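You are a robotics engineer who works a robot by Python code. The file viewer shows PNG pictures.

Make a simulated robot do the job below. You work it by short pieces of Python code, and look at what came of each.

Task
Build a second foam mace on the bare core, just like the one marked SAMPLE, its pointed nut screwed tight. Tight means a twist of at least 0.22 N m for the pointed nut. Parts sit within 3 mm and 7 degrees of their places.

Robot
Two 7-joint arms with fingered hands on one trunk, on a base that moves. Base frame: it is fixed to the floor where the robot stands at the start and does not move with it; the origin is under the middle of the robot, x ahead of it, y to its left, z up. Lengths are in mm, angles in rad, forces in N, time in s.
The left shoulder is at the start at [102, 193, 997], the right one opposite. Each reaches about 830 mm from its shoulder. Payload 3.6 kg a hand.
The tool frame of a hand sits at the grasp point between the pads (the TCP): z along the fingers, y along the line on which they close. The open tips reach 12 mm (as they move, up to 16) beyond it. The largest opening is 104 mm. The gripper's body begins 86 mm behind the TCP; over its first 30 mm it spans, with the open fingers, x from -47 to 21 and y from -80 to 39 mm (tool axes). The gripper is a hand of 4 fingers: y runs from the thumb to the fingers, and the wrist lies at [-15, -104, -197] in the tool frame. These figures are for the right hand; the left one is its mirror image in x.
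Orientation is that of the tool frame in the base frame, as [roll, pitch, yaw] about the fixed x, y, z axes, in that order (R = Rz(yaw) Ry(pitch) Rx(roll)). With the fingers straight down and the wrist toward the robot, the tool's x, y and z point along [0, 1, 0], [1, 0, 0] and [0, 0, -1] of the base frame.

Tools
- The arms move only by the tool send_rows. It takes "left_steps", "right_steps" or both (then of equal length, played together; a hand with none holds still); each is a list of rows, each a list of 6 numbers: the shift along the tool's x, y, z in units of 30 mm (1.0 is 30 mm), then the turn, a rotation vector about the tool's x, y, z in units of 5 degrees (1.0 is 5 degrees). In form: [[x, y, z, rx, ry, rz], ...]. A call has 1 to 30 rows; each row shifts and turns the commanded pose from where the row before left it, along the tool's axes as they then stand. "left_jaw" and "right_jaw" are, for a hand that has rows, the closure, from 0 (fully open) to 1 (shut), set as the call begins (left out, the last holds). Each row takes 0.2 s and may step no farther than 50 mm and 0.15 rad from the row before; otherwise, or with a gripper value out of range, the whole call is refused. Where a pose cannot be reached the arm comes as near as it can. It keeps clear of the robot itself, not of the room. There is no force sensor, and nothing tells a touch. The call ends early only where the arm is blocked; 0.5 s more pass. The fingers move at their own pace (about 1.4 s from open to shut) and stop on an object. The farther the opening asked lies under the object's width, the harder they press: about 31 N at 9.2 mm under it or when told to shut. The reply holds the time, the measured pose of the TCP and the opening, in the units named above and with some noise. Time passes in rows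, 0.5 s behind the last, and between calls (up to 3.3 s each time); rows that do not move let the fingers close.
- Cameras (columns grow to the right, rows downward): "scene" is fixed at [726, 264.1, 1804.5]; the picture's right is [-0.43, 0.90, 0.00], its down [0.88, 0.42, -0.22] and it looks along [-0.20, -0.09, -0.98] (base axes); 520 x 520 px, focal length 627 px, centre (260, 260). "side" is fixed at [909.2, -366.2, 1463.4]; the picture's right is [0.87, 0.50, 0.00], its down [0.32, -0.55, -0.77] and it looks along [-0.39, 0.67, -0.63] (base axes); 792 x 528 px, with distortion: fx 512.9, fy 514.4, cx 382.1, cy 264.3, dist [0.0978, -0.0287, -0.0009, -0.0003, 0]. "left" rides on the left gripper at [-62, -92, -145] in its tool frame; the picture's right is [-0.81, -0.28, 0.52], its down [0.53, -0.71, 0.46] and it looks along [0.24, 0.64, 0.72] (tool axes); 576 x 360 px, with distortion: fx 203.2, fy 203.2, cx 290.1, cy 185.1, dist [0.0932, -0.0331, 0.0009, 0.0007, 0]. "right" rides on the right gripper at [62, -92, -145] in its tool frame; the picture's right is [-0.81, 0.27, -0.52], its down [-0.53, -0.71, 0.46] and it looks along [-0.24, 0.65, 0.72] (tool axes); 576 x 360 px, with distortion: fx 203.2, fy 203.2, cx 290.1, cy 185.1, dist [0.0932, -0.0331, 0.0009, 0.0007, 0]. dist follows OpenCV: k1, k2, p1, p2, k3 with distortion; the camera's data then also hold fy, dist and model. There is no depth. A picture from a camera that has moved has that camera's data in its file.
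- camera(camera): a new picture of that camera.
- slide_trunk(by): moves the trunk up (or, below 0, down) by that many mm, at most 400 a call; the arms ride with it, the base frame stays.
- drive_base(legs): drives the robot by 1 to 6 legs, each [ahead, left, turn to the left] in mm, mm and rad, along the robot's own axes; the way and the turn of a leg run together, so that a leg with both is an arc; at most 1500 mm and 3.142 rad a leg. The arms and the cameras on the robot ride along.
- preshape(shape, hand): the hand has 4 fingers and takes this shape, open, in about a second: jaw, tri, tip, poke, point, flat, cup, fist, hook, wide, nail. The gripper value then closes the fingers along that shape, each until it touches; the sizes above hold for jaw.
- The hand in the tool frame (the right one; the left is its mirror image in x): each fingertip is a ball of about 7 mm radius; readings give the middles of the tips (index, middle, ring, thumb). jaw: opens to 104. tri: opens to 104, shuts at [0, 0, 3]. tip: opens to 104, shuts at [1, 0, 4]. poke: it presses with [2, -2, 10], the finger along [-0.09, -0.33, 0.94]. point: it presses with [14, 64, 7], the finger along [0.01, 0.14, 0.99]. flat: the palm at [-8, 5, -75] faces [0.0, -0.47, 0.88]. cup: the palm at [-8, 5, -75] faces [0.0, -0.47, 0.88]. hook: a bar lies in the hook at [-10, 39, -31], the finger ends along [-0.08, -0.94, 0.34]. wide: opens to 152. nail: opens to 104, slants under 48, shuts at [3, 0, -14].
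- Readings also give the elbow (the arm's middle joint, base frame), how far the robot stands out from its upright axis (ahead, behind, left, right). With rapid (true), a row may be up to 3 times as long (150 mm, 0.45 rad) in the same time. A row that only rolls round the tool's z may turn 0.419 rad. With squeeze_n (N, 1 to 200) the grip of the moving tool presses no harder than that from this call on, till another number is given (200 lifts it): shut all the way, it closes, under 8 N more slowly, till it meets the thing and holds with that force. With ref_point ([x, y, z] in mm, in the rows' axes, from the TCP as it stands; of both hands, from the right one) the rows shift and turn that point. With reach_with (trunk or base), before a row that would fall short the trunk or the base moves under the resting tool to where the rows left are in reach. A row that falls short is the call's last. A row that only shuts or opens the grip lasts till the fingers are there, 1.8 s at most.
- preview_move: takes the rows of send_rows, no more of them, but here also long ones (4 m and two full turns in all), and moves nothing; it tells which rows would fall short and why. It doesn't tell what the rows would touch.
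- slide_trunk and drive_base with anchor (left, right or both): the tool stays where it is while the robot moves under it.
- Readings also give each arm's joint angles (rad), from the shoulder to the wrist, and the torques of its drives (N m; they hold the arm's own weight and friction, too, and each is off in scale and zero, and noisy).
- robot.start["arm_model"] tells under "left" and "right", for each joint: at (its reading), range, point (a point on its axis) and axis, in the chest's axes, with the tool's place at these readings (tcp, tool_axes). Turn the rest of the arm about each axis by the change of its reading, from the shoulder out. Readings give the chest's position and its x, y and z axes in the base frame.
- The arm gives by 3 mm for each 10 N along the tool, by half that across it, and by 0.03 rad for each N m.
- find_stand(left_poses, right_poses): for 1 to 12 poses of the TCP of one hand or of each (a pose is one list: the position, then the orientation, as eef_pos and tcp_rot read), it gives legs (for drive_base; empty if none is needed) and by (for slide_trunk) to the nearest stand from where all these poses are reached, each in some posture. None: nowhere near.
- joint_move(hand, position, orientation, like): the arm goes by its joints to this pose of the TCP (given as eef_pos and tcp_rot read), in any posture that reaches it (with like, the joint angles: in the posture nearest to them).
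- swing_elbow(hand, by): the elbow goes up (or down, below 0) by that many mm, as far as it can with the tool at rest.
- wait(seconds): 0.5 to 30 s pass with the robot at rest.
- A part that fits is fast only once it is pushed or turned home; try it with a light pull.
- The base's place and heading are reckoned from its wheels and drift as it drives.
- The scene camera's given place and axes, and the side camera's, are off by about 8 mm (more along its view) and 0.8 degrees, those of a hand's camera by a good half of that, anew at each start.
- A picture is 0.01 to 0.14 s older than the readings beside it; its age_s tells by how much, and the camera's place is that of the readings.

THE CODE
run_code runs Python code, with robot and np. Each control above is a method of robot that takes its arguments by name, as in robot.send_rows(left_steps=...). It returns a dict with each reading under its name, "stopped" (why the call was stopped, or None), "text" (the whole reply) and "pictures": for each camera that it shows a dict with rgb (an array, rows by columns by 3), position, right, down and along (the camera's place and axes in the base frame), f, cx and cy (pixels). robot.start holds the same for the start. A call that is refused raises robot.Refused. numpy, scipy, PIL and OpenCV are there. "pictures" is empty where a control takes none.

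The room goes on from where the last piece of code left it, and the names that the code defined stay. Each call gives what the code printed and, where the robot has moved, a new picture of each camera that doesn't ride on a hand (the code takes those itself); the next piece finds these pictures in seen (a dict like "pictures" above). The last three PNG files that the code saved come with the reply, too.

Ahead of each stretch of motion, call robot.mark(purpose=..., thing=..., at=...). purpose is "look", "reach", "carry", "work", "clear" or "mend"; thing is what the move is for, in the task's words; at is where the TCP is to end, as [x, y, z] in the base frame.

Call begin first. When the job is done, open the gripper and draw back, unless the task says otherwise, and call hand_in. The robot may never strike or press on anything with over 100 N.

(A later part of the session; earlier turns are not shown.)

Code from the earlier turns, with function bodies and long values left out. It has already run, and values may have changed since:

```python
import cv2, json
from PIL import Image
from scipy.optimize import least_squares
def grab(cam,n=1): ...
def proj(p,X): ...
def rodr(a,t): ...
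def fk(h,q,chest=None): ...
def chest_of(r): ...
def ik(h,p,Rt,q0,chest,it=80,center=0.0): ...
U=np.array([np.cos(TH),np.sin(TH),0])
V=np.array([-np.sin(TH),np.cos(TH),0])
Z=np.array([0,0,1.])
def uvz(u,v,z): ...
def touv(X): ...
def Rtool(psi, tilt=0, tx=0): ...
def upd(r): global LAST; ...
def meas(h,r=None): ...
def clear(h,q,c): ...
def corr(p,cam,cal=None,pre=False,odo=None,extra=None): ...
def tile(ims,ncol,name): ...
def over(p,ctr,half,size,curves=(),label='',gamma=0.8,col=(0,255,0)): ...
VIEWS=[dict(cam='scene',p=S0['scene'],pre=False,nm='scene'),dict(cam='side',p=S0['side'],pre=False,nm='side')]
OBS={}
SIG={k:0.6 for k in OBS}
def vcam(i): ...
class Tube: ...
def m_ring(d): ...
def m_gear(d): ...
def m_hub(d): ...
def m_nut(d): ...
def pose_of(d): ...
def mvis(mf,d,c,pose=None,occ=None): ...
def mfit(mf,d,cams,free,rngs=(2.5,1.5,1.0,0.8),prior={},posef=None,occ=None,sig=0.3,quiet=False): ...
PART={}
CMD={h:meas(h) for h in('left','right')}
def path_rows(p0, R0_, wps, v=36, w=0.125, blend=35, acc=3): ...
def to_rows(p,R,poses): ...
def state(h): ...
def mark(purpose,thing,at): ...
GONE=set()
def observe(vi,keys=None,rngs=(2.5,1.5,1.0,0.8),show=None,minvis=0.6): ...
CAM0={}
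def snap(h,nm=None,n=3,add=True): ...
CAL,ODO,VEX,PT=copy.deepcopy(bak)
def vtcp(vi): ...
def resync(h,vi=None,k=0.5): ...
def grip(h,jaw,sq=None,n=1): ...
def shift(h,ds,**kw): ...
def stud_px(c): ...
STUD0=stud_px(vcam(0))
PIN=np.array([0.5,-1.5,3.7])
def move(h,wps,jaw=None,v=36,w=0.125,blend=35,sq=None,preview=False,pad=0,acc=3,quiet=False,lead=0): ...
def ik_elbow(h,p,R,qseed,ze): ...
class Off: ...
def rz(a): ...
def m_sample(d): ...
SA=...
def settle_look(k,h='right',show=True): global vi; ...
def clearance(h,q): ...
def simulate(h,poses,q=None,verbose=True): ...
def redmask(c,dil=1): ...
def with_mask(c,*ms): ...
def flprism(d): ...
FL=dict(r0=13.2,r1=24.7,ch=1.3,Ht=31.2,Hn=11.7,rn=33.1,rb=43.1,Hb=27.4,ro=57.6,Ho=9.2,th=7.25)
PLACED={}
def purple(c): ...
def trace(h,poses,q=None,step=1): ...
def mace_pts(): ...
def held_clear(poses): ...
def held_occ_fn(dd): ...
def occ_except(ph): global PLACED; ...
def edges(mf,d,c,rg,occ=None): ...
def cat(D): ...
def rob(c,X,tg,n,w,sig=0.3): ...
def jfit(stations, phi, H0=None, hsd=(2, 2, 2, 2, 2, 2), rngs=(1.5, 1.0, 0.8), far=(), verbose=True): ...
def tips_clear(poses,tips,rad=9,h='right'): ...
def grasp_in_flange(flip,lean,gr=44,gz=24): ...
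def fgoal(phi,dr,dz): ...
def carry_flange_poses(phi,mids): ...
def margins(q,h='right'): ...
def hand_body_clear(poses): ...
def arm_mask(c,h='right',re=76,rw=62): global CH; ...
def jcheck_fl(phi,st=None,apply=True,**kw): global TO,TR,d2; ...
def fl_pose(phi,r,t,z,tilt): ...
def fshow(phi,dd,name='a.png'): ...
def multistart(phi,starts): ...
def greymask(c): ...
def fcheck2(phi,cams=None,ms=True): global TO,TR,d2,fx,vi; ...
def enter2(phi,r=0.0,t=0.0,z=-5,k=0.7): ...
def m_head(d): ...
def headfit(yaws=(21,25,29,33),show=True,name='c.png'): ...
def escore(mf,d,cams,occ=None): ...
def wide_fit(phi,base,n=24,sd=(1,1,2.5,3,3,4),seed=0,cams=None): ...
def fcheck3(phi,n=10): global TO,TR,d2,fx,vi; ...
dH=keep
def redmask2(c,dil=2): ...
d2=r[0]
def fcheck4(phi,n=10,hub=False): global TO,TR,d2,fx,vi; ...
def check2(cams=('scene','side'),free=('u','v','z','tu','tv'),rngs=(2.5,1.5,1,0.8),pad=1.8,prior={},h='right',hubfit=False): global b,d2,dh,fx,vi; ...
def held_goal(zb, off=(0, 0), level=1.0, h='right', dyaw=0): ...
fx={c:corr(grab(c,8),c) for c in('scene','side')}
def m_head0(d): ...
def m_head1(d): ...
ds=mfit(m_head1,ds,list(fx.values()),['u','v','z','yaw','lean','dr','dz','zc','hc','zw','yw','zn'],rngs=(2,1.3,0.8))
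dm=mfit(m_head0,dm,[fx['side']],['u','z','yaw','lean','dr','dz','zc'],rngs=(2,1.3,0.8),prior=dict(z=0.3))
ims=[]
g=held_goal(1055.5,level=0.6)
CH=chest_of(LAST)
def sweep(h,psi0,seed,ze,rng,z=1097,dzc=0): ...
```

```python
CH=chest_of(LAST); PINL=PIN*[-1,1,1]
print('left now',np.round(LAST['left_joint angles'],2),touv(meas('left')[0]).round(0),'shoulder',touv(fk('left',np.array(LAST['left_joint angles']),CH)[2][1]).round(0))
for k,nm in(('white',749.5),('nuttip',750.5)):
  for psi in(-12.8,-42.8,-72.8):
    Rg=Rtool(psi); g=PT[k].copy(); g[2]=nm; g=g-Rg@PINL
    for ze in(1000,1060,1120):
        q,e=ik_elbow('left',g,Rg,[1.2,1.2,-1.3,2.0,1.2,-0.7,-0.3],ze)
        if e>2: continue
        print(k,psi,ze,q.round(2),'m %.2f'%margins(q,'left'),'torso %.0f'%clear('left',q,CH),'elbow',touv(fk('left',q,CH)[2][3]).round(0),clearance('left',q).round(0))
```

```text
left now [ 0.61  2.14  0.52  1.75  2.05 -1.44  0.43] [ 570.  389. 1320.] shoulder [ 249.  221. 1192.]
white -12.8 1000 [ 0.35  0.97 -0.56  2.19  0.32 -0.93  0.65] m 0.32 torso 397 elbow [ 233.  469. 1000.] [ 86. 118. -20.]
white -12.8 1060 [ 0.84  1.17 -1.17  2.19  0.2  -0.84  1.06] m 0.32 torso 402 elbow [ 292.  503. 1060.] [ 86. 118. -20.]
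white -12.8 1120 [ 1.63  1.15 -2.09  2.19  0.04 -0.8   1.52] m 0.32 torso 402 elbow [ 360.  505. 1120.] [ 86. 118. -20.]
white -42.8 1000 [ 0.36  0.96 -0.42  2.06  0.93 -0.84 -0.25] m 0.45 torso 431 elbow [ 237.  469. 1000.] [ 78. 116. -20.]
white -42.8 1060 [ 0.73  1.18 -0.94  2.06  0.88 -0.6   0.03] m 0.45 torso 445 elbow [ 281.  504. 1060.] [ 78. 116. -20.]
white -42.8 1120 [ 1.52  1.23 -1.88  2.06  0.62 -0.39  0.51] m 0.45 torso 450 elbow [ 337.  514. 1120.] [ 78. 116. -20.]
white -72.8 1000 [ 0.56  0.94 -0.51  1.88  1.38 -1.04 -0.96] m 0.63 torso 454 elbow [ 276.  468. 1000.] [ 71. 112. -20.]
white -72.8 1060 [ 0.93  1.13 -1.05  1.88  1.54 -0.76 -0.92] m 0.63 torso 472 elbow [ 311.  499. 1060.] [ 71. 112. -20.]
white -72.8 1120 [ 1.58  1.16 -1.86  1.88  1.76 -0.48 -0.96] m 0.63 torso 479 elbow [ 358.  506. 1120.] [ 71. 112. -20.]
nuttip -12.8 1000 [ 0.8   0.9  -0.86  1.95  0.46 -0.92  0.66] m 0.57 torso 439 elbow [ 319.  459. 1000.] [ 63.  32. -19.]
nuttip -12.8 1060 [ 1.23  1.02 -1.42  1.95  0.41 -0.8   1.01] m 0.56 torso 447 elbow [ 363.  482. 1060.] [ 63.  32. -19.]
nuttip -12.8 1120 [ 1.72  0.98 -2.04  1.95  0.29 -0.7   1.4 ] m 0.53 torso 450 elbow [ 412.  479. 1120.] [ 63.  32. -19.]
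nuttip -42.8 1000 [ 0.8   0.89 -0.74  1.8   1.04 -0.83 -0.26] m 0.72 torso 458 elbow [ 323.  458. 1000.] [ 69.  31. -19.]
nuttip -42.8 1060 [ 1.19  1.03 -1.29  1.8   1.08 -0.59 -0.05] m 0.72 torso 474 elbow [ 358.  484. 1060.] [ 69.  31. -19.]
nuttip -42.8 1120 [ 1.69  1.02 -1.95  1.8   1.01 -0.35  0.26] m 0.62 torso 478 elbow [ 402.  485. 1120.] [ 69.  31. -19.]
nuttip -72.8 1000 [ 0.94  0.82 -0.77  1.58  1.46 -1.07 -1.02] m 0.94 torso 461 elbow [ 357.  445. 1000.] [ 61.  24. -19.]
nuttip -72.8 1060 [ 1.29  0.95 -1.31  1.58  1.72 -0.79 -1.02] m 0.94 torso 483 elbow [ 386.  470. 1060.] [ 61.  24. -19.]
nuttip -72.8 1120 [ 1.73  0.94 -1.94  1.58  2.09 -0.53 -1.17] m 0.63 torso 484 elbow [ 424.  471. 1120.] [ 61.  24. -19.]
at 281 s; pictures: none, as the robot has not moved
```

```python
pL,RL=meas('left'); CMD['left']=(pL,RL)
RgL=Rtool(-42.8); gL=PT['white'].copy(); gL[2]=749.5; gL=gL-RgL@PINL
pl=path_rows(pL,RL,[(gL+Z*150,RgL),(gL+Z*70,RgL)],blend=40,acc=4); q=trace('left',pl,step=2)
pl2=path_rows(*pl[-1],[(gL,RgL)]); q=simulate('left',pl2,q=q)
top=uvz(614.5,111.1,1112); R2=Rtool(-45.6)
pl3=path_rows(gL,RgL,[(gL+Z*70,RgL),(top+uvz(-45,110,10),R2),(top,R2),(top-Z*35,R2)],blend=60); q=trace('left',pl3,q=q,step=2)
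p0,R=CMD['right']
pr=path_rows(p0,R,[(p0+Z*42,R),(uvz(612,0,1105),R),(uvz(600,-200,960),Rtool(55,10))],blend=35,acc=3); q=trace('right',pr,step=2)
```

```text
0 [ 569.  386. 1311.] [ 0.62  2.12  0.51  1.79  2.04 -1.43  0.44] e 0.0 [298. 225. 538.]
2 [ 568.  373. 1270.] [ 0.64  2.02  0.48  1.94  1.99 -1.38  0.46] e 0.0 [262. 195. 497.]
4 [ 566.  352. 1205.] [ 0.66  1.86  0.4   2.13  1.88 -1.31  0.46] e 0.0 [209. 156. 432.]
6 [ 564.  330. 1139.] [ 0.65  1.69  0.31  2.29  1.74 -1.27  0.43] e 0.0 [167. 127. 366.]
8 [ 561.  309. 1073.] [ 0.6   1.52  0.21  2.39  1.57 -1.24  0.36] e 0.0 [137. 115. 300.]
10 [ 559.  287. 1008.] [ 0.52  1.41  0.07  2.43  1.41 -1.15  0.26] e 0.0 [113. 113. 235.]
12 [557. 266. 942.] [ 0.52  1.29 -0.16  2.41  1.25 -1.08  0.12] e 0.0 [ 91. 114. 169.]
14 [555. 254. 875.] [ 0.47  1.17 -0.3   2.33  1.11 -1.   -0.03] e 0.0 [ 78. 116. 102.]
16 [555. 253. 832.] [ 0.42  1.11 -0.36  2.25  1.02 -0.94 -0.09] e 0.0 [ 78. 116.  59.]
17 [555. 253. 823.] [ 0.42  1.1  -0.37  2.23  1.01 -0.92 -0.1 ] e 0.0 [ 78. 116.  50.]
end q [ 0.38  0.99 -0.47  2.06  0.93 -0.81 -0.22] elbow [ 242.  474. 1007.] min margin 0.31 err 0.0 torso 433 clear [ 78. 116. -20.]
0 [555. 253. 765.] [ 0.39  1.   -0.45  2.09  0.94 -0.83 -0.2 ] e 0.0 [ 78. 116.  -8.]
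2 [556. 252. 823.] [ 0.42  1.09 -0.37  2.23  1.01 -0.93 -0.1 ] e 0.0 [ 77. 116.  50.]
4 [559. 246. 893.] [ 0.54  1.15 -0.31  2.35  1.13 -1.07 -0.01] e 0.0 [ 69. 114. 120.]
6 [562. 238. 962.] [ 0.76  1.15 -0.27  2.41  1.29 -1.26  0.07] e 0.0 [ 61. 111. 189.]
8 [ 565.  231. 1032.] [ 1.06  1.09 -0.29  2.4   1.45 -1.46  0.16] e 0.0 [ 53. 110. 259.]
10 [ 571.  218. 1095.] [ 1.37  0.98 -0.36  2.34  1.56 -1.65  0.26] e 0.0 [ 51. 107. 295.]
12 [ 588.  175. 1117.] [ 1.57  0.8  -0.5   2.27  1.5  -1.73  0.37] e 0.0 [ 13. 109. 306.]
14 [ 613.  115. 1108.] [ 1.64  0.62 -0.66  2.21  1.35 -1.73  0.46] e 0.0 [-19. 123. 304.]
16 [ 614.  111. 1077.] [ 1.56  0.63 -0.7   2.24  1.27 -1.68  0.44] e 0.0 [-33. 115. 285.]
0 [ 616.  112. 1080.] [ 2.11  0.57 -1.4   2.06  1.44 -1.1   0.66] e 0.0 [-33. 120. 307.]
2 [ 615.   87. 1109.] [ 2.16  0.64 -1.34  2.08  1.55 -1.15  0.61] e 0.0 [-18. 140. 336.]
4 [ 613.   21. 1105.] [ 2.12  0.87 -1.31  2.17  1.64 -1.15  0.47] e 0.0 [ 28. 195. 332.]
6 [ 610.  -37. 1078.] [ 2.04  1.08 -1.3   2.23  1.69 -1.11  0.31] e 0.0 [ 81. 247. 305.]
8 [ 607.  -92. 1039.] [ 1.94  1.27 -1.33  2.26  1.72 -1.04  0.12] e 0.0 [132. 297. 266.]
10 [ 603. -146.  999.] [ 1.84  1.43 -1.37  2.23  1.79 -0.96 -0.12] e 0.0 [187. 348. 226.]
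12 [ 601. -191.  967.] [ 1.76  1.53 -1.42  2.16  1.87 -0.91 -0.34] e 0.0 [232. 391. 194.]
13 [ 600. -200.  960.] [ 1.75  1.55 -1.43  2.14  1.89 -0.9  -0.38] e 0.0 [241. 400. 187.]
at 281 s; pictures: none, as the robot has not moved
```

```python
mark('clear','cap',uvz(600,-200,960)); grip('right',0.27,20)
upd(robot.preshape(shape='tip',hand='left')); state('left')
def send2(pl,pr,jl=None,jr=None,sq=None):
    n=max(len(pl),len(pr)); pl=pl+[pl[-1]]*(n-len(pl)); pr=pr+[pr[-1]]*(n-len(pr)); assert n<=30
    kw=dict(left_steps=to_rows(*CMD['left'],pl),right_steps=to_rows(*CMD['right'],pr))
    t=robot.preview_move(**kw)['text']; print(t[:300])
    if 'short' in t: raise RuntimeError('preview')
    if jl is not None: kw['left_jaw']=jl
    if jr is not None: kw['right_jaw']=jr
    if sq: kw['squeeze_n']=sq
    r=upd(robot.send_rows(**kw)); CMD['left']=pl[-1]; CMD['right']=pr[-1]; print(r['stopped']); state('left'); state('right')
    if r['stopped']: CMD['left']=meas('left'); CMD['right']=meas('right')
CH=chest_of(LAST); pL,RL=meas('left'); CMD['left']=(pL,RL)
pl=path_rows(pL,RL,[(uvz(585,325,1030),Rtool(-27)),(gL+Z*130,RgL),(gL+Z*60,RgL)],blend=60,acc=4); simulate('left',pl)
p0,R=CMD['right']; pr=path_rows(p0,R,[(p0+Z*44,R),(uvz(612,0,1108),R),(uvz(600,-200,950),Rtool(55,10))],blend=30,acc=3); simulate('right',pr)
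mark('reach','white gear',gL); send2(pl,pr,jl=0.42)
p=snap('left'); vi=len(VIEWS)-1; sh=[]; observe(vi,show=sh,rngs=(5,3,2,1.2,0.8))
c=vcam(vi); Image.fromarray(over(c,np.array([290,220.]),140,1100,[proj(c,np.array([PT['white'],PT['nuttip']]))],gamma=0.7)).save('b.png')
```

```text
right t=282.7 uvz [ 618.8  112.4 1066.2] err [ 3.1  0.  -2.6] [-0.17 -0.03  0.03] open 76.6 tips [-0.4, 44.5, 4.3] [-0.2, -45.9, 2.9] 
   q [ 2.09  0.57 -1.42  2.06  1.41 -1.09  0.66] elbow [ 569. -285. 1212.] chest z 1200.4
left t=283.6 uvz [ 569.8  389.2 1319.7] err [0.1 0.1 0.1] [0. 0. 0.] open 103.3 tips [-0.8, 58.0, 2.5] [-0.5, -58.2, 2.3] 
   q [ 0.61  2.14  0.52  1.75  2.05 -1.44  0.43] elbow [ 226.  475. 1376.] chest z 1200.4
end q [ 0.44  1.11 -0.44  2.21  0.99 -0.88 -0.09] elbow [ 251.  497. 1042.] min margin 0.15 err 0.0 torso 428 clear [78. 97. 40.]
end q [ 1.73  1.54 -1.44  2.14  1.88 -0.87 -0.4 ] elbow [ 340. -470. 1184.] min margin 0.25 err 0.0 torso 467 clear [-33. 120. 177.]
every row is in reach
left fingertips at the last pose, as now bent (base frame): [[470.0, 425.0, 810.0], [416.0, 456.0, 859.0], [417.0, 473.0, 864.0], [360.0, 467.0, 811.0]]
right fingertips at the last pose, as now bent (base frame): [[643.0, 90.0, 945.0], [650.0, 39.0, 994.0], [666.0, 32.0, 999.0
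None
left t=287.7 uvz [554.3 254.7 812.7] err [-1.2  1.5 -0.5] [-0.02 -0.02 -0.14] open 59.1 tips [-0.9, 36.3, 4.0] [-0.3, -37.7, 2.6] 
   q [-0.91  1.93  0.61  2.21  0.58 -0.35  0.74] elbow [ 351.  515. 1191.] chest z 1200.1
right t=287.7 uvz [ 602.5 -200.1  947.9] err [ 2.5 -0.1 -2.1] [0.02 0.09 0.33] open 76.5 tips [-0.4, 44.5, 4.3] [-0.2, -45.9, 2.9] 
   q [ 1.72  1.53 -1.43  2.12  1.88 -0.88 -0.4 ] elbow [ 345. -469. 1185.] chest z 1200.1
l105 white(0.3,1.2|0.57)
at 288 s; pictures: scene, side, b.png
```

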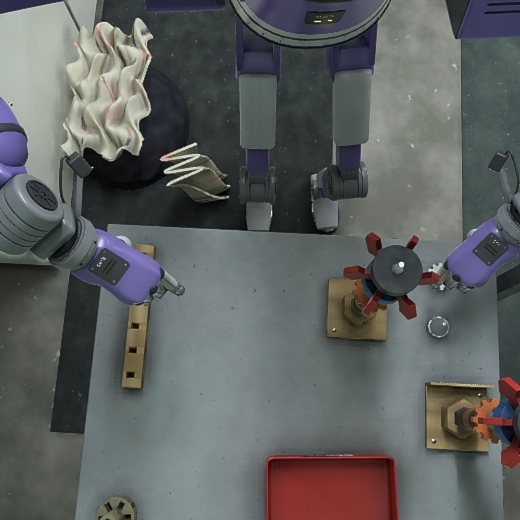

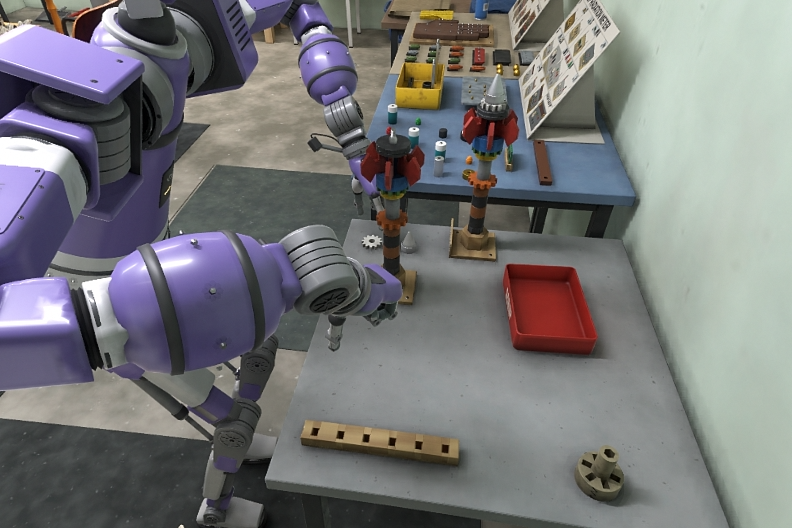

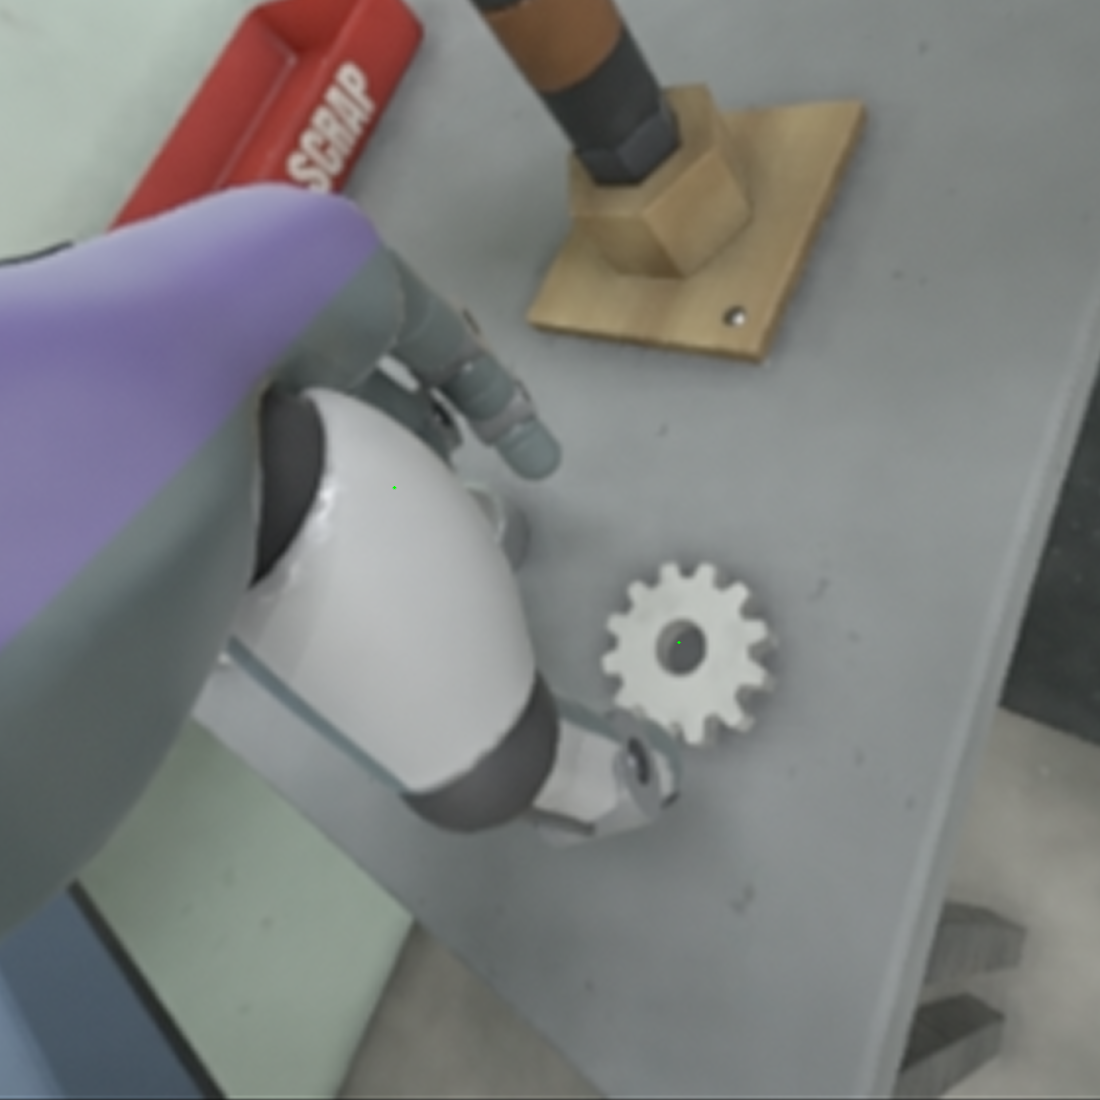

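```python
fx={c:corr(grab(c,8),c) for c in('scene','side')}
for c in fx.values(): c['mask']=purple(c)
s=stud_px(fx['scene']); print('stud',None if s is None else (s-STUD0).round(2))
def m_head2(d): return m_head0(d)+[Tube(-d['h'],-d['hs'],d['Ro'])]
def m_head3(d): return m_head1(d)+[Tube(-d['h'],-d['hs'],d['Ro'])]
dm=mfit(m_head2,dict(dm,hc=12.6),list(fx.values()),['u','v','z','yaw','lean','dr','dz','zc','hc'],rngs=(1.5,1,0.8))
ds=mfit(m_head3,ds,list(fx.values()),['u','v','z','yaw','lean','dr','dz','zc','hc','zw','yw','zn'],rngs=(1.5,1,0.8))
dc=mfit(m_ring,dict(d2,h=12.6),list(fx.values()),['u','v','z','tu','tv'],rngs=(1.5,1,0.8))
ims=[]
for mf,d,c in((m_head2,dm,fx['side']),(m_head3,ds,fx['side']),(m_head2,dm,fx['scene'])):
    x=mvis(mf,d,c); ctr=proj(c,pose_of(d)[0]-Z*18)[0]; ims.append(over(c,ctr,70*c['f']/np.linalg.norm(c['position']-pose_of(d)[0]),660,[x[2][x[4]]],gamma=0.55))
tile(ims,3,'a.png')
ims=[]
for v in(vi,97):
    c=vcam(v); t,R=vtcp(v); T=VIEWS[v]['p']['tips'][[0,3]]@R.T+t; a=proj(c,T); ims+=[over(c,a[0],18,450,[a]),over(c,a[1],24,450,[a])]
tile(ims,4,'b.png'); print(CAL['left'].round(2),CAL['right'].round(2))
```

```text
stud [0.16 0.06]
u=614.75(0.03) v=111.27(0.04) z=1062.20(0.19) yaw=27.03(0.03) lean=2.46(0.18) dr=0.04(0.07) dz=1.21(0.24) zc=7.97(0.22) hc=13.54(0.24) n [470, 444] cost 0.63
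u=787.37(0.04) v=272.64(0.07) z=1064.37(0.17) yaw=29.26(0.06) lean=0.29(0.21) dr=0.00(0.08) dz=0.61(0.22) zc=6.83(0.24) hc=12.41(0.27) zw=18.01(0.22) yw=-1.24(0.65) zn=18.48(0.20) n [208, 559] cost 0.64
u=614.98(0.08) v=112.15(0.09) z=1069.58(0.14) tu=0.51(0.29) tv=-0.34(0.38) n [89, 82] cost 0.80
[-2.06  0.02  5.27 -5.73 -0.93  0.91] [ 1.46 -2.52 -4.25 -6.96 -3.15 -4.42]
at 288 s; pictures: a.png, b.png
```

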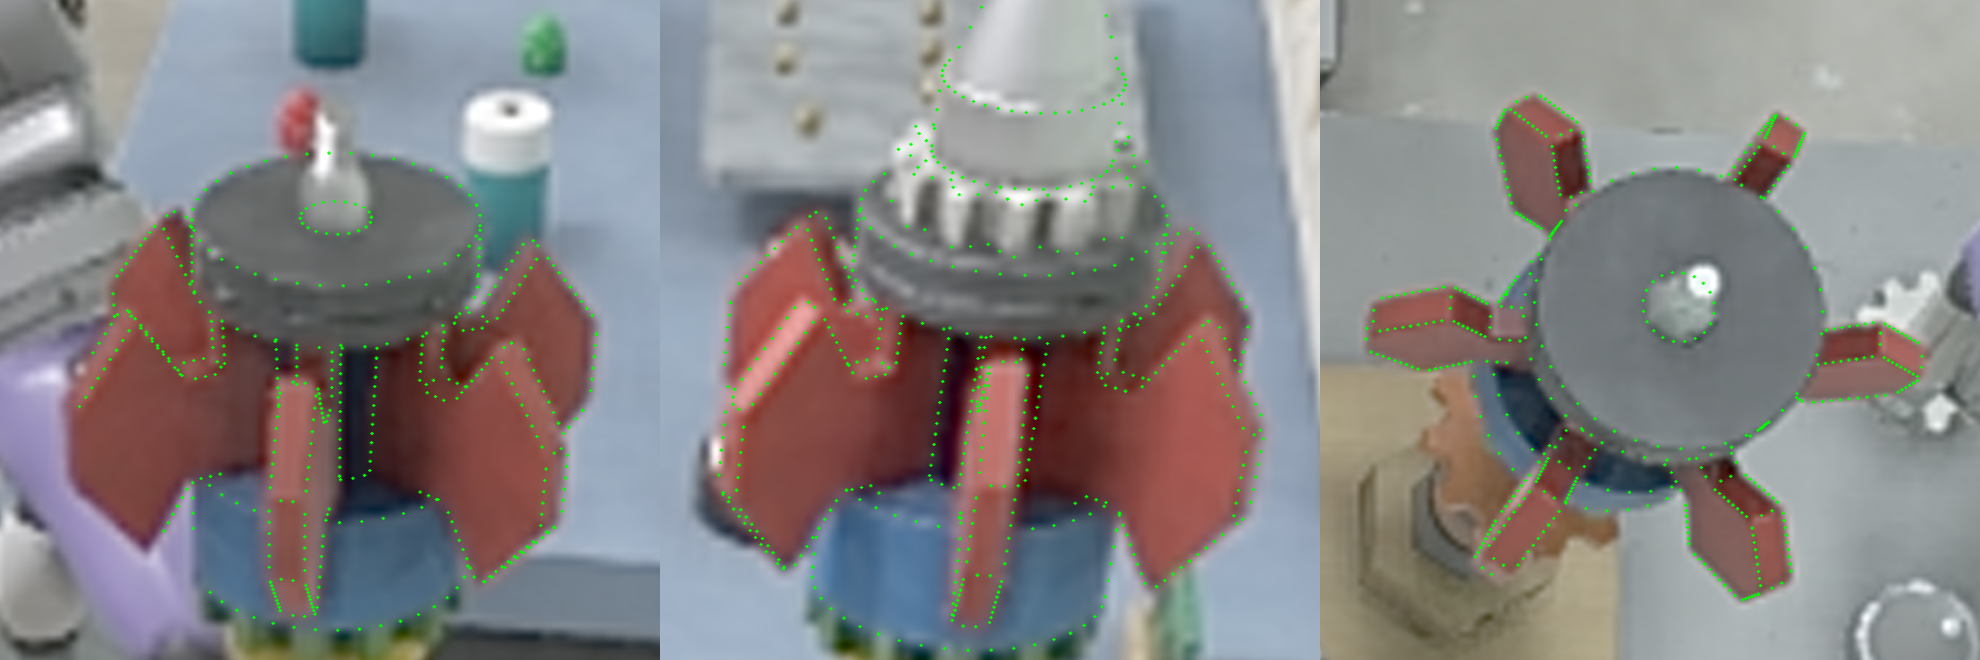

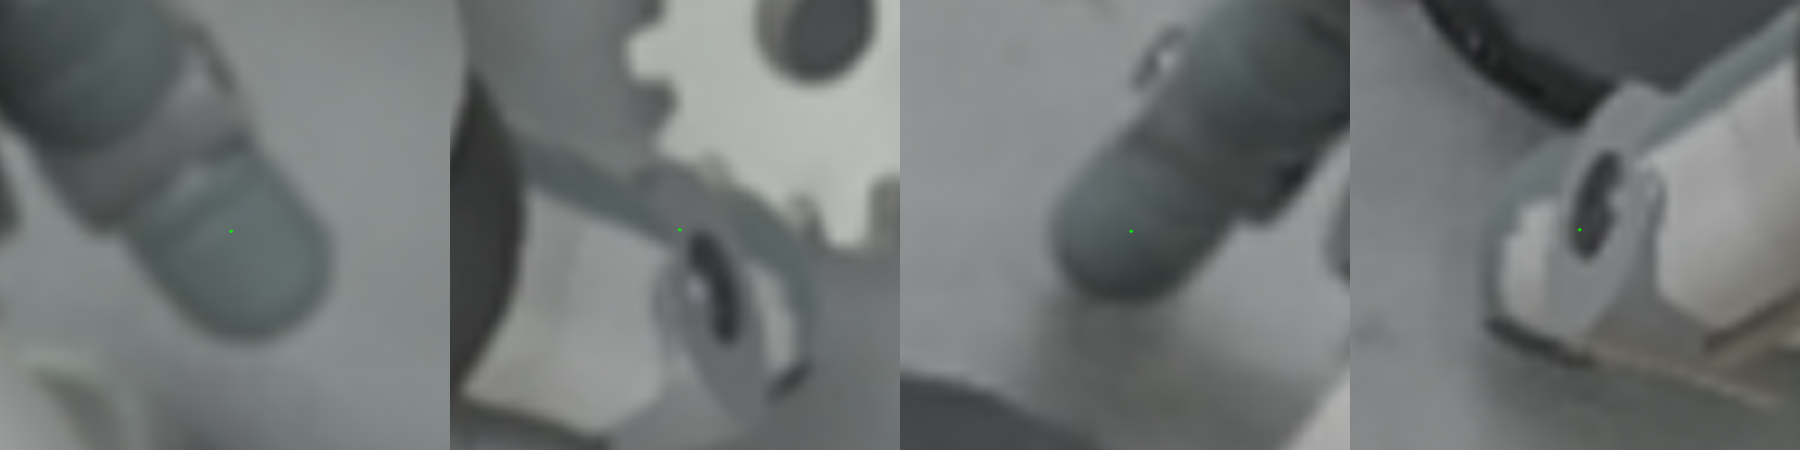

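```python
L=VIEWS[vi]['p']['rgb'].astype(np.float32)
def gm(im): g=cv2.GaussianBlur(im,(0,0),0.8); return np.sqrt(sum(cv2.Sobel(g[...,k],cv2.CV_32F,a,b)**2 for k in range(3) for a,b in((1,0),(0,1))))
def mirror(im): return cv2.warpAffine(im,np.array([[-1,0,2*290.1],[0,1,0]],np.float32),(576,360),flags=cv2.INTER_CUBIC)
cR=corr(CAM0['right'],'right'); res={}
pat={'index':((297.7,194.2),10,205),'thumb':((274,266),15,160),'ring':((312,268),16,125),'palmtop':((362,138),16,140),'thenar':((358,200),16,105),'wristedge':((430,300),22,70)}
for v in(9,40,41):
    M=gm(mirror(VIEWS[v]['p']['rgb'].astype(np.float32))); GL=gm(L)
    for nm,(px,r_,dep) in pat.items():
        x,y=int(round(2*290.1-px[0])),int(round(px[1])); T=M[y-r_:y+r_+1,x-r_:x+r_+1]; S=16; I=GL[max(y-r_-S,0):y+r_+S+1,x-r_-S:x+r_+S+1]
        C=cv2.matchTemplate(np.sqrt(I),np.sqrt(T),cv2.TM_CCOEFF_NORMED); Cu=cv2.resize(C,None,fx=10,fy=10,interpolation=cv2.INTER_CUBIC); j,i=np.unravel_index(Cu.argmax(),Cu.shape)
        res.setdefault(nm,[]).append([(i+.5)/10-.5-S,(j+.5)/10-.5-S,Cu.max()])
for k,v in res.items(): print(k,np.round(v,2).tolist())
M=mirror(VIEWS[40]['p']['rgb'].astype(np.float32)); tile([cv2.resize(x[100:350,100:380].clip(0,255).astype(np.uint8),None,fx=3.3,fy=3.3,interpolation=cv2.INTER_CUBIC) for x in(L,M)],2,'b.png')
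def m_low(d): return m_sample(d)[:9]
for nm,d in(('sample',dict(SA)),('mine',dict(SA,u=614.5,v=111.3,yo=0,yg=0))):
    d=mfit(m_low,d,[with_mask(fx['side'],redmask(fx['side'],1)),with_mask(vcam(vi)),with_mask(fx['scene'],redmask(fx['scene'],1))],['u','v','z0','pr','zo','zg','zy','zgr','zh','yo','yg'],rngs=(2,1.3,0.8))
```

```text
index [[2.85, 0.15, 0.84], [13.65, -7.55, 0.68], [10.65, 11.55, 0.56]]
thumb [[5.95, 7.25, 0.55], [6.25, 6.75, 0.62], [6.25, 7.15, 0.54]]
ring [[2.55, 10.55, 0.84], [4.45, 8.45, 0.86], [3.45, 9.45, 0.85]]
palmtop [[0.65, -6.45, 0.65], [-3.65, -5.65, 0.6], [-2.55, -5.55, 0.72]]
thenar [[-0.55, 0.05, 0.92], [-0.55, 0.45, 0.88], [-0.55, 0.25, 0.9]]
wristedge [[-9.65, 16.35, 0.4], [-5.25, 14.45, 0.38], [-4.55, 15.05, 0.32]]
Traceback (most recent call last):
  File "code171", line 14, in m_low
    def m_low(d): return m_sample(d)[:9]
                         ~~~~~~~~^^^
  File "code54", line 18, in m_sample
    o+=[Off(flprism(d),[0,0,d['zh']],rz(d['yf']+60*i)) for i in range(6)]
            ~~~~~~~^^^
  File "code86", line 6, in flprism
    def flprism(d): return Prism(flpoly(d),-d['th']/2,d['th']/2,ne=FNE,nv=2,R=RFL)
                                 ~~~~~~^^^
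  File "code86", line 3, in flpoly
    m=13.1; c=d['ch']; up=[(d['r0'],d['Ht']-c),(d['r0']+c,d['Ht']),(d['r1']-c,d['Ht']),(d['r1'],d['Ht']-c),(d['r1'],d['Hn']),(d['rn'],d['Hn']),(d['rb'],d['Hb']),(d['ro'],d['Ho'])]
              ~^^^^^^
KeyError: 'ch'
at 288 s; pictures: b.png
```

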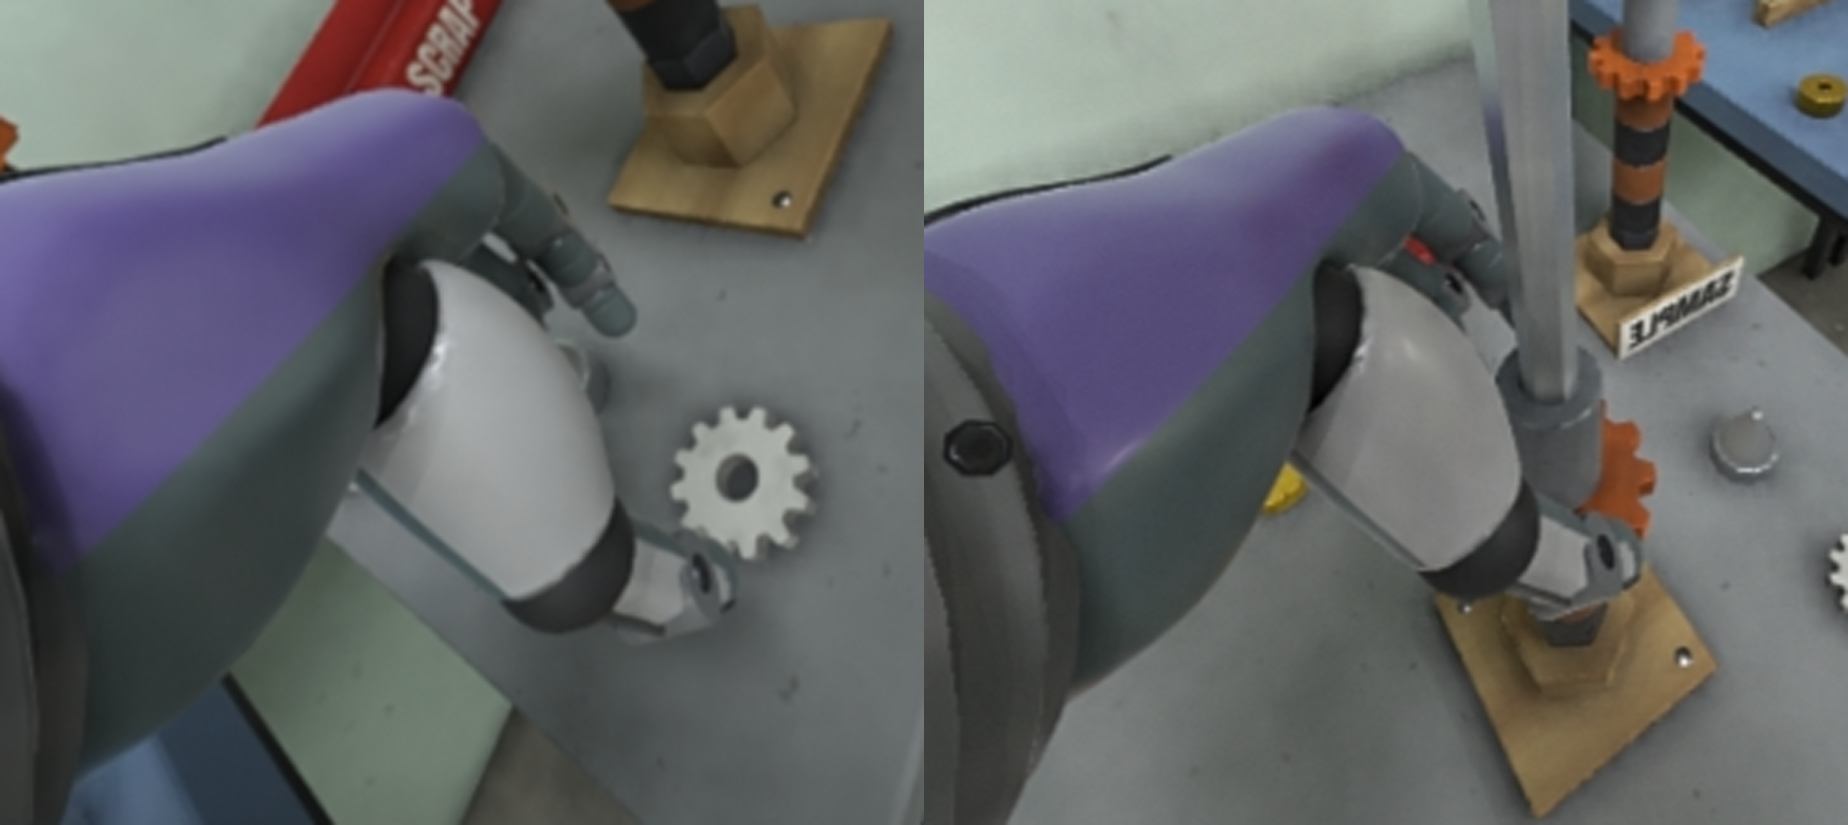

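```python
print(GONE, PART['plate'][0].__name__)
sh=[]; observe(vi,keys=['white','plate'],minvis=0.3,show=sh,rngs=(4,3,2,1.2,0.8))
shf={'index':(2.85,0.15,0.7),'thumb':(6.1,7.1,1.0),'ring':(3.5,9.5,1.5),'palmtop':(-2.5,-5.7,2.0),'thenar':(-0.55,0.25,0.7)}
def ray_at(c,px,dep):
    f=lambda X:np.r_[proj(c,X)[0]-px,(X-c['position'])@c['along']-dep]
    return least_squares(f,c['position']+c['along']*dep).x
HP=[]
for nm,(dx,dy,s) in shf.items():
    px,r_,dep=pat[nm]
    if nm=='index': X=np.array([0.1,37.3,4.3]); px=proj(cR,X)[0]
    elif nm=='thumb': dep=(np.array([0,-42,-8.])-cR['position'])@cR['along']; X=ray_at(cR,np.array(px,float),dep)
    else: X=ray_at(cR,np.array(px,float),{'ring':122,'palmtop':150,'thenar':100}[nm])
    print(nm,X.round(1)); HP.append((X*[-1,1,1],np.array([2*290.1-px[0]+dx,px[1]+dy]),s))
def cal_left(verbose=True):
    vs=sorted({j for (k,j) in OBS if VIEWS[j]['cam']=='left'})
    def f(x):
        cal=x[:6]; r=[cal/np.array([3,3,6,5,5,5.])]
        for n_,j in enumerate(vs):
            ex=x[6+6*n_:12+6*n_]; ks=[k for (k,jj) in OBS if jj==j and k in PT]; v=VIEWS[j]
            e=(proj(corr(v['p'],'left',cal,v['pre'],None,ex),np.array([PT[k] for k in ks]))-np.array([OBS[(k,j)] for k in ks]))/np.array([SIG[(k,j)] for k in ks])[:,None]
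            e=e.ravel(); r+=[np.sign(e)*np.sqrt(4*np.log1p(e*e/4)),ex/[1,1,1,1.3,1.3,1.3]]
        c=corr(CAM0['left'],'left',cal)
        r+=[(proj(c,X)[0]-u)/s for X,u,s in HP]
        return np.concatenate(r)
    s=least_squares(f,np.r_[CAL['left'],np.zeros(6*len(vs))]); sd=np.sqrt(np.diag(np.linalg.inv(s.jac.T@s.jac)))
    CAL['left']=s.x[:6].copy()
    for n_,j in enumerate(vs): VEX[j]=s.x[6+6*n_:12+6*n_].copy()
    if verbose: print('left',s.x[:6].round(2),'+-',sd[:6].round(2),'hand res',s.fun[-2*len(HP):].round(1)); print({j:VEX[j].round(1).tolist() for j in vs})
CAL_L0=CAL['left'].copy(); cal_left()
t,R=vtcp(vi); print(touv(t).round(1),touv(meas('left')[0]).round(1))
def m_low(d): return m_sample(dict(d,**FL))[:9]
for nm,d in(('sample',dict(SA)),('mine',dict(SA,u=614.5,v=111.3,yo=0,yg=0))):
    d=mfit(m_low,d,[with_mask(fx['side'],redmask(fx['side'],1)),with_mask(fx['scene'],redmask(fx['scene'],1))],['u','z0','pr','zo','zg','zy','zgr','zh','yo','yg'],rngs=(2,1.3,0.8))
```

```text
{'plate', 'grey', 'yellow', 'blackA', 'brownA', 'cap', 'orange', 'blackA0', 'hub', 'brownB', 'green', 'blackB'} m_plate
l105 white(0.3,1.2|0.57) plate(-1.6,-1.7|0.33)
index [ 0.1 37.3  4.3]
thumb [  3.9 -41.8  -6.9]
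ring [ -3.4 -46.1 -45.7]
palmtop [  2.5  42.5 -82.9]
thenar [  8.1 -24.6 -90.9]
left [-4.37 -2.05  6.32 -7.37  1.25  1.13] +- [0.34 0.29 0.6  1.01 1.17 0.92] hand res [-0.3 -0.3 -0.7 -1.5 -0.2 -1.6  0.8  0.6 -0.9  0.3]
{2: [1.4, 0.9, -0.7, -0.4, 1.3, 0.1], 4: [0.1, 0.4, -0.0, -0.2, -0.4, -1.0], 6: [0.6, 1.1, -0.6, -0.5, -0.8, 0.5], 105: [1.6, 0.7, 0.3, -0.4, 0.8, 0.3]}
[553.4 252.8 812.4] [554.3 254.7 812.7]
u=787.53(0.07) z0=804.08(0.37) pr=26.85(0.16) zo=919.01(0.26) zg=968.35(0.32) zy=982.51(0.34) zgr=985.59(0.26) zh=1020.50(0.27) yo=11.49(0.34) yg=6.13(0.78) n [156, 91] cost 0.70
u=614.66(0.08) z0=802.90(0.45) pr=26.81(0.19) zo=918.56(0.34) zg=970.01(0.30) zy=981.62(0.24) zgr=990.61(0.20) zh=1017.07(0.29) yo=0.31(0.37) yg=-1.69(0.52) n [160, 81] cost 0.76
at 288 s; pictures: none, as the robot has not moved
```

```python
resync('left',vi); t,R=vtcp(vi); tp=VIEWS[vi]['p']['tips']; mid=(tp[0]+tp[3])/2
g=PT['white'].copy(); g[2]=757; g=g-RgL@mid; mark('reach','white gear',g-Z*7.5)
print(robot.preview_move(left_steps=to_rows(*CMD['left'],[(g-Z*8,RgL)]))['text'][:200])
move('left',[(g+Z*14,RgL),(g,RgL)],v=20,blend=5,acc=2)
dd=settle_look('white',h='left')
dd=mfit(m_gear,dd,[vcam(vi)],['u','v','yaw'],rngs=(1.2,0.8)); t,R=vtcp(vi); print('psi',np.degrees(np.arctan2(R[:,1]@V,R[:,1]@U)))
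c=vcam(vi); T=VIEWS[vi]['p']['tips'][[0,3]]@R.T+t; x=mvis(m_gear,dd,c); Image.fromarray(over(c,proj(c,t)[0]+[0,8],55,900,[x[2][x[4]],proj(c,T)],gamma=0.8,col=[(0,255,0),(255,0,0)])).save('b.png')
```

```text
every row is in reach
left fingertips at the last pose, as now bent (base frame): [[451.0, 434.0, 749.0], [416.0, 458.0, 800.0], [419.0, 474.0, 808.0], [381.0, 461.0, 750.0]]
{"left joints allow a turn about the tool's z of": [2.269, -1.571]}
left t=289.0 uvz [555.9 253.5 759.9] err [ 1.  -0.4 -0.4] [-0.19  0.13 -0.31] open 59.1 tips [0.2, 36.7, 3.6] [-0.3, -37.7, 2.6] 
   q [-1.13  2.01  0.69  2.09  0.23 -0.3   1.05] elbow [ 375.  507. 1166.] chest z 1197.5
l106 white(1.0,0.4|0.14)
tips [584.9 226.5 757.2] [530.2 276.9 758.1] mid [557.6 251.7 757.7] part [554.  253.9 750.1]
u=552.93(0.13) v=254.40(0.12) n [36] cost 0.66
u=552.77(0.14) v=254.39(0.15) yaw=2.13(0.42) n [37] cost 0.70
psi -43.020183364737
at 289 s; pictures: scene, side, b.png
```

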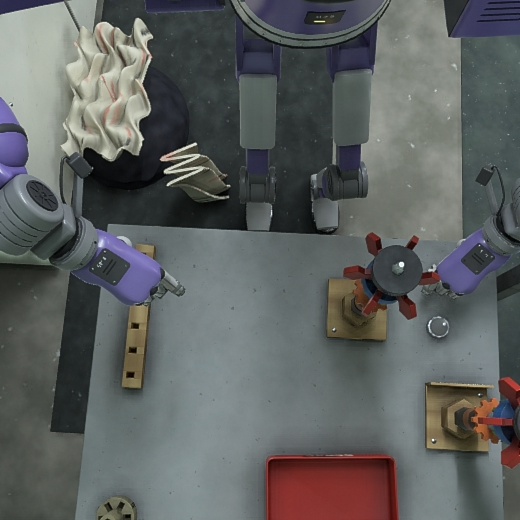

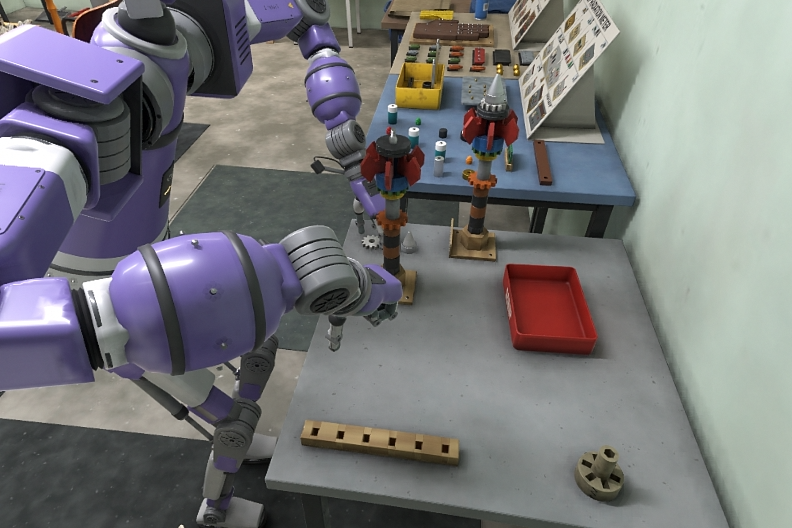

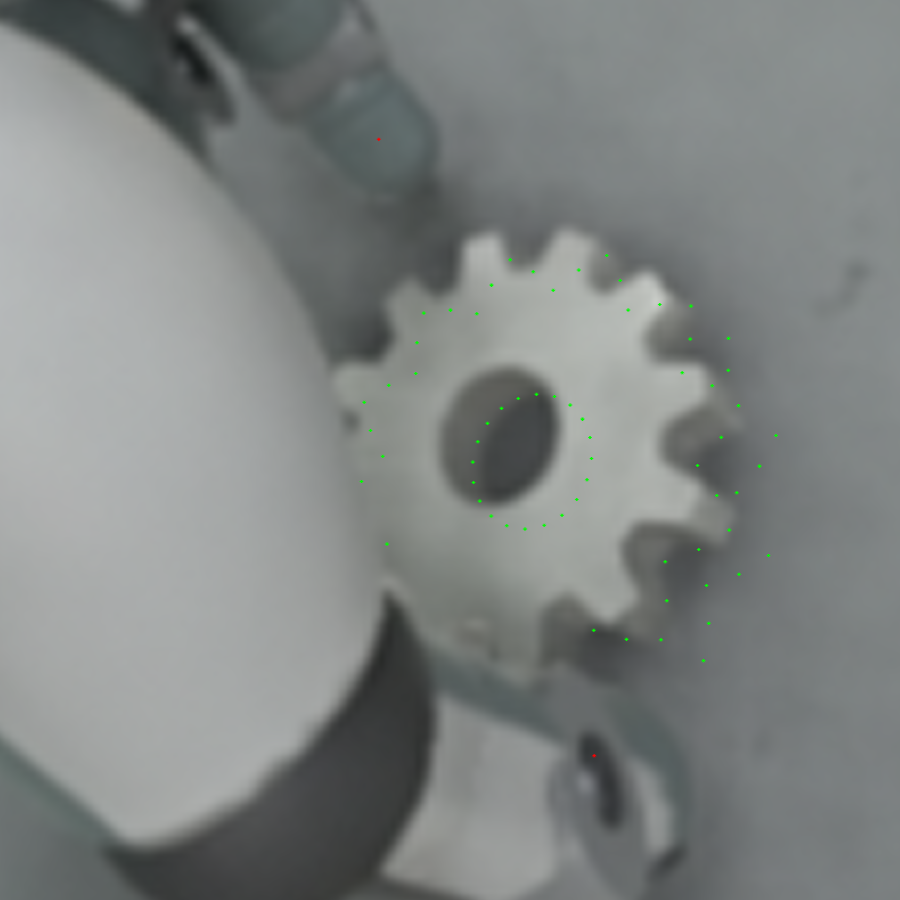

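```python
print(VEX.get(vi)); p=snap('left',n=5); vi=len(VIEWS)-1; VEX[vi]=np.zeros(6)
print(touv(vtcp(vi)[0]).round(1), touv(meas('left')[0]).round(1), [k for k in p['r'] if k!='pictures'], p['r']['text'][:300])
c=vcam(vi); best=None
for du in(-3,0,3,6):
    for dv in(-6,-3,0,3):
        d=mfit(m_gear,dict(PART['white'][1],u=554+du,v=253.9+dv),[c],['u','v'],rngs=(2,1.2,0.8),quiet=True); s=escore(m_gear,d,[c]).sum()
        if best is None or s>best[0]: best=(s,d)
dd=mfit(m_gear,best[1],[c],['u','v','z','yaw'],rngs=(1.2,0.8),prior=dict(z=1.0)); t,R=vtcp(vi); T=p['tips'][[0,3]]@R.T+t; print('tips',touv(T[0]).round(1),touv(T[1]).round(1),'mid',touv(T.mean(0)).round(1))
x=mvis(m_gear,dd,c); Image.fromarray(over(c,proj(c,t)[0]+[0,8],55,900,[x[2][x[4]],proj(c,T)],gamma=0.8,col=[(0,255,0),(255,0,0)])).save('b.png')
print(CAM0['left']['position'],CAM0['right']['position'])
```

```text
None
[558.  251.4 760.8] [555.9 253.5 759.9] ['stopped', 'text', 'taken'] taken
u=556.98(0.35) v=253.32(0.10) z=751.26(0.54) yaw=1.60(0.22) n [61] cost 0.57
tips [584.9 226.5 757.2] [530.2 276.9 758.1] mid [557.6 251.7 757.7]
[ -62.  -92. -145.] [  62.  -92. -145.]
at 289 s; pictures: b.png
```

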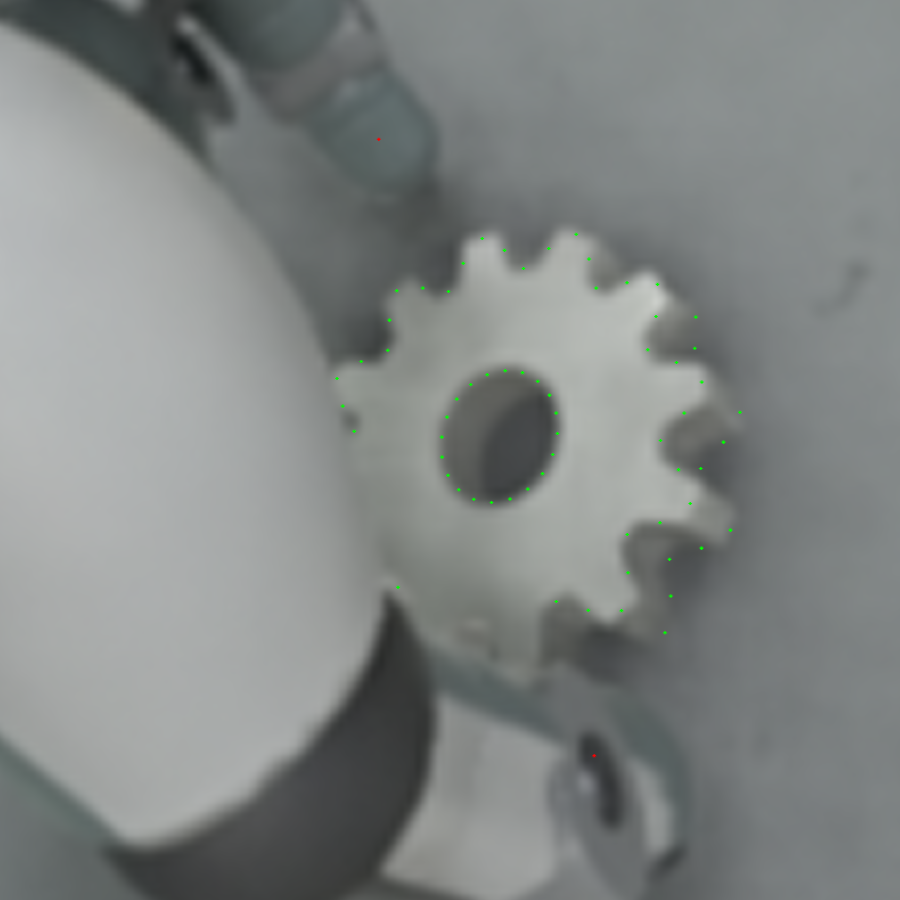

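```python
p0,R=CMD['left']; e=uvz(-0.2,1.4,-7.3)+R[:,1]*0.3; mark('reach','white gear',p0+e); shift('left',[e],v=5,acc=1)
def gearfit(vi,d0,free=('u','v','z','yaw'),prior=dict(z=0.7),span=4):
    c=vcam(vi); best=None
    for du in np.arange(-span,span+.1,2):
        for dv in np.arange(-span,span+.1,2):
            d=mfit(m_gear,dict(d0,u=d0['u']+du,v=d0['v']+dv),[c],['u','v'],rngs=(1.5,0.8),quiet=True); s=escore(m_gear,d,[c]).sum()
            if best is None or s>best[0]: best=(s,d)
    return mfit(m_gear,best[1],[c],list(free),rngs=(1.2,0.8),prior=prior)
p=snap('left',n=4); vi=len(VIEWS)-1; VEX[vi]=np.zeros(6); dd=gearfit(vi,PART['white'][1]); c=vcam(vi)
t,R=vtcp(vi); T=p['tips'][[0,3]]@R.T+t; print('tips',touv(T[0]).round(1),touv(T[1]).round(1),'mid',touv(T.mean(0)).round(1),'gear in tool',(R.T@(pose_of(dd)[0]-t)).round(1))
x=mvis(m_gear,dd,c); Image.fromarray(over(c,proj(c,t)[0]+[0,8],55,900,[x[2][x[4]],proj(c,T)],gamma=0.8,col=[(0,255,0),(255,0,0)])).save('b.png')
```

```text
{"left joints allow a turn about the tool's z of": [2.094, -1.396]}
left t=289.9 uvz [556.7 256.1 753.4] err [-1.3  3.5 -0.1] [-0.14  0.1  -0.09] open 59.1 tips [-1.2, 37.0, 3.6] [-0.3, -37.7, 2.6] 
   q [-1.16  2.03  0.7   2.06  0.15 -0.28  1.12] elbow [ 380.  502. 1161.] chest z 1199.7
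u=556.09(0.31) v=253.49(0.10) z=750.96(0.46) yaw=1.41(0.22) n [62] cost 0.65
tips [583.1 227.6 749.4] [529.  279.2 750.2] mid [556.  253.4 749.8] gear in tool [-0.6 -0.4  1.9]
at 290 s; pictures: scene, side, b.png
```

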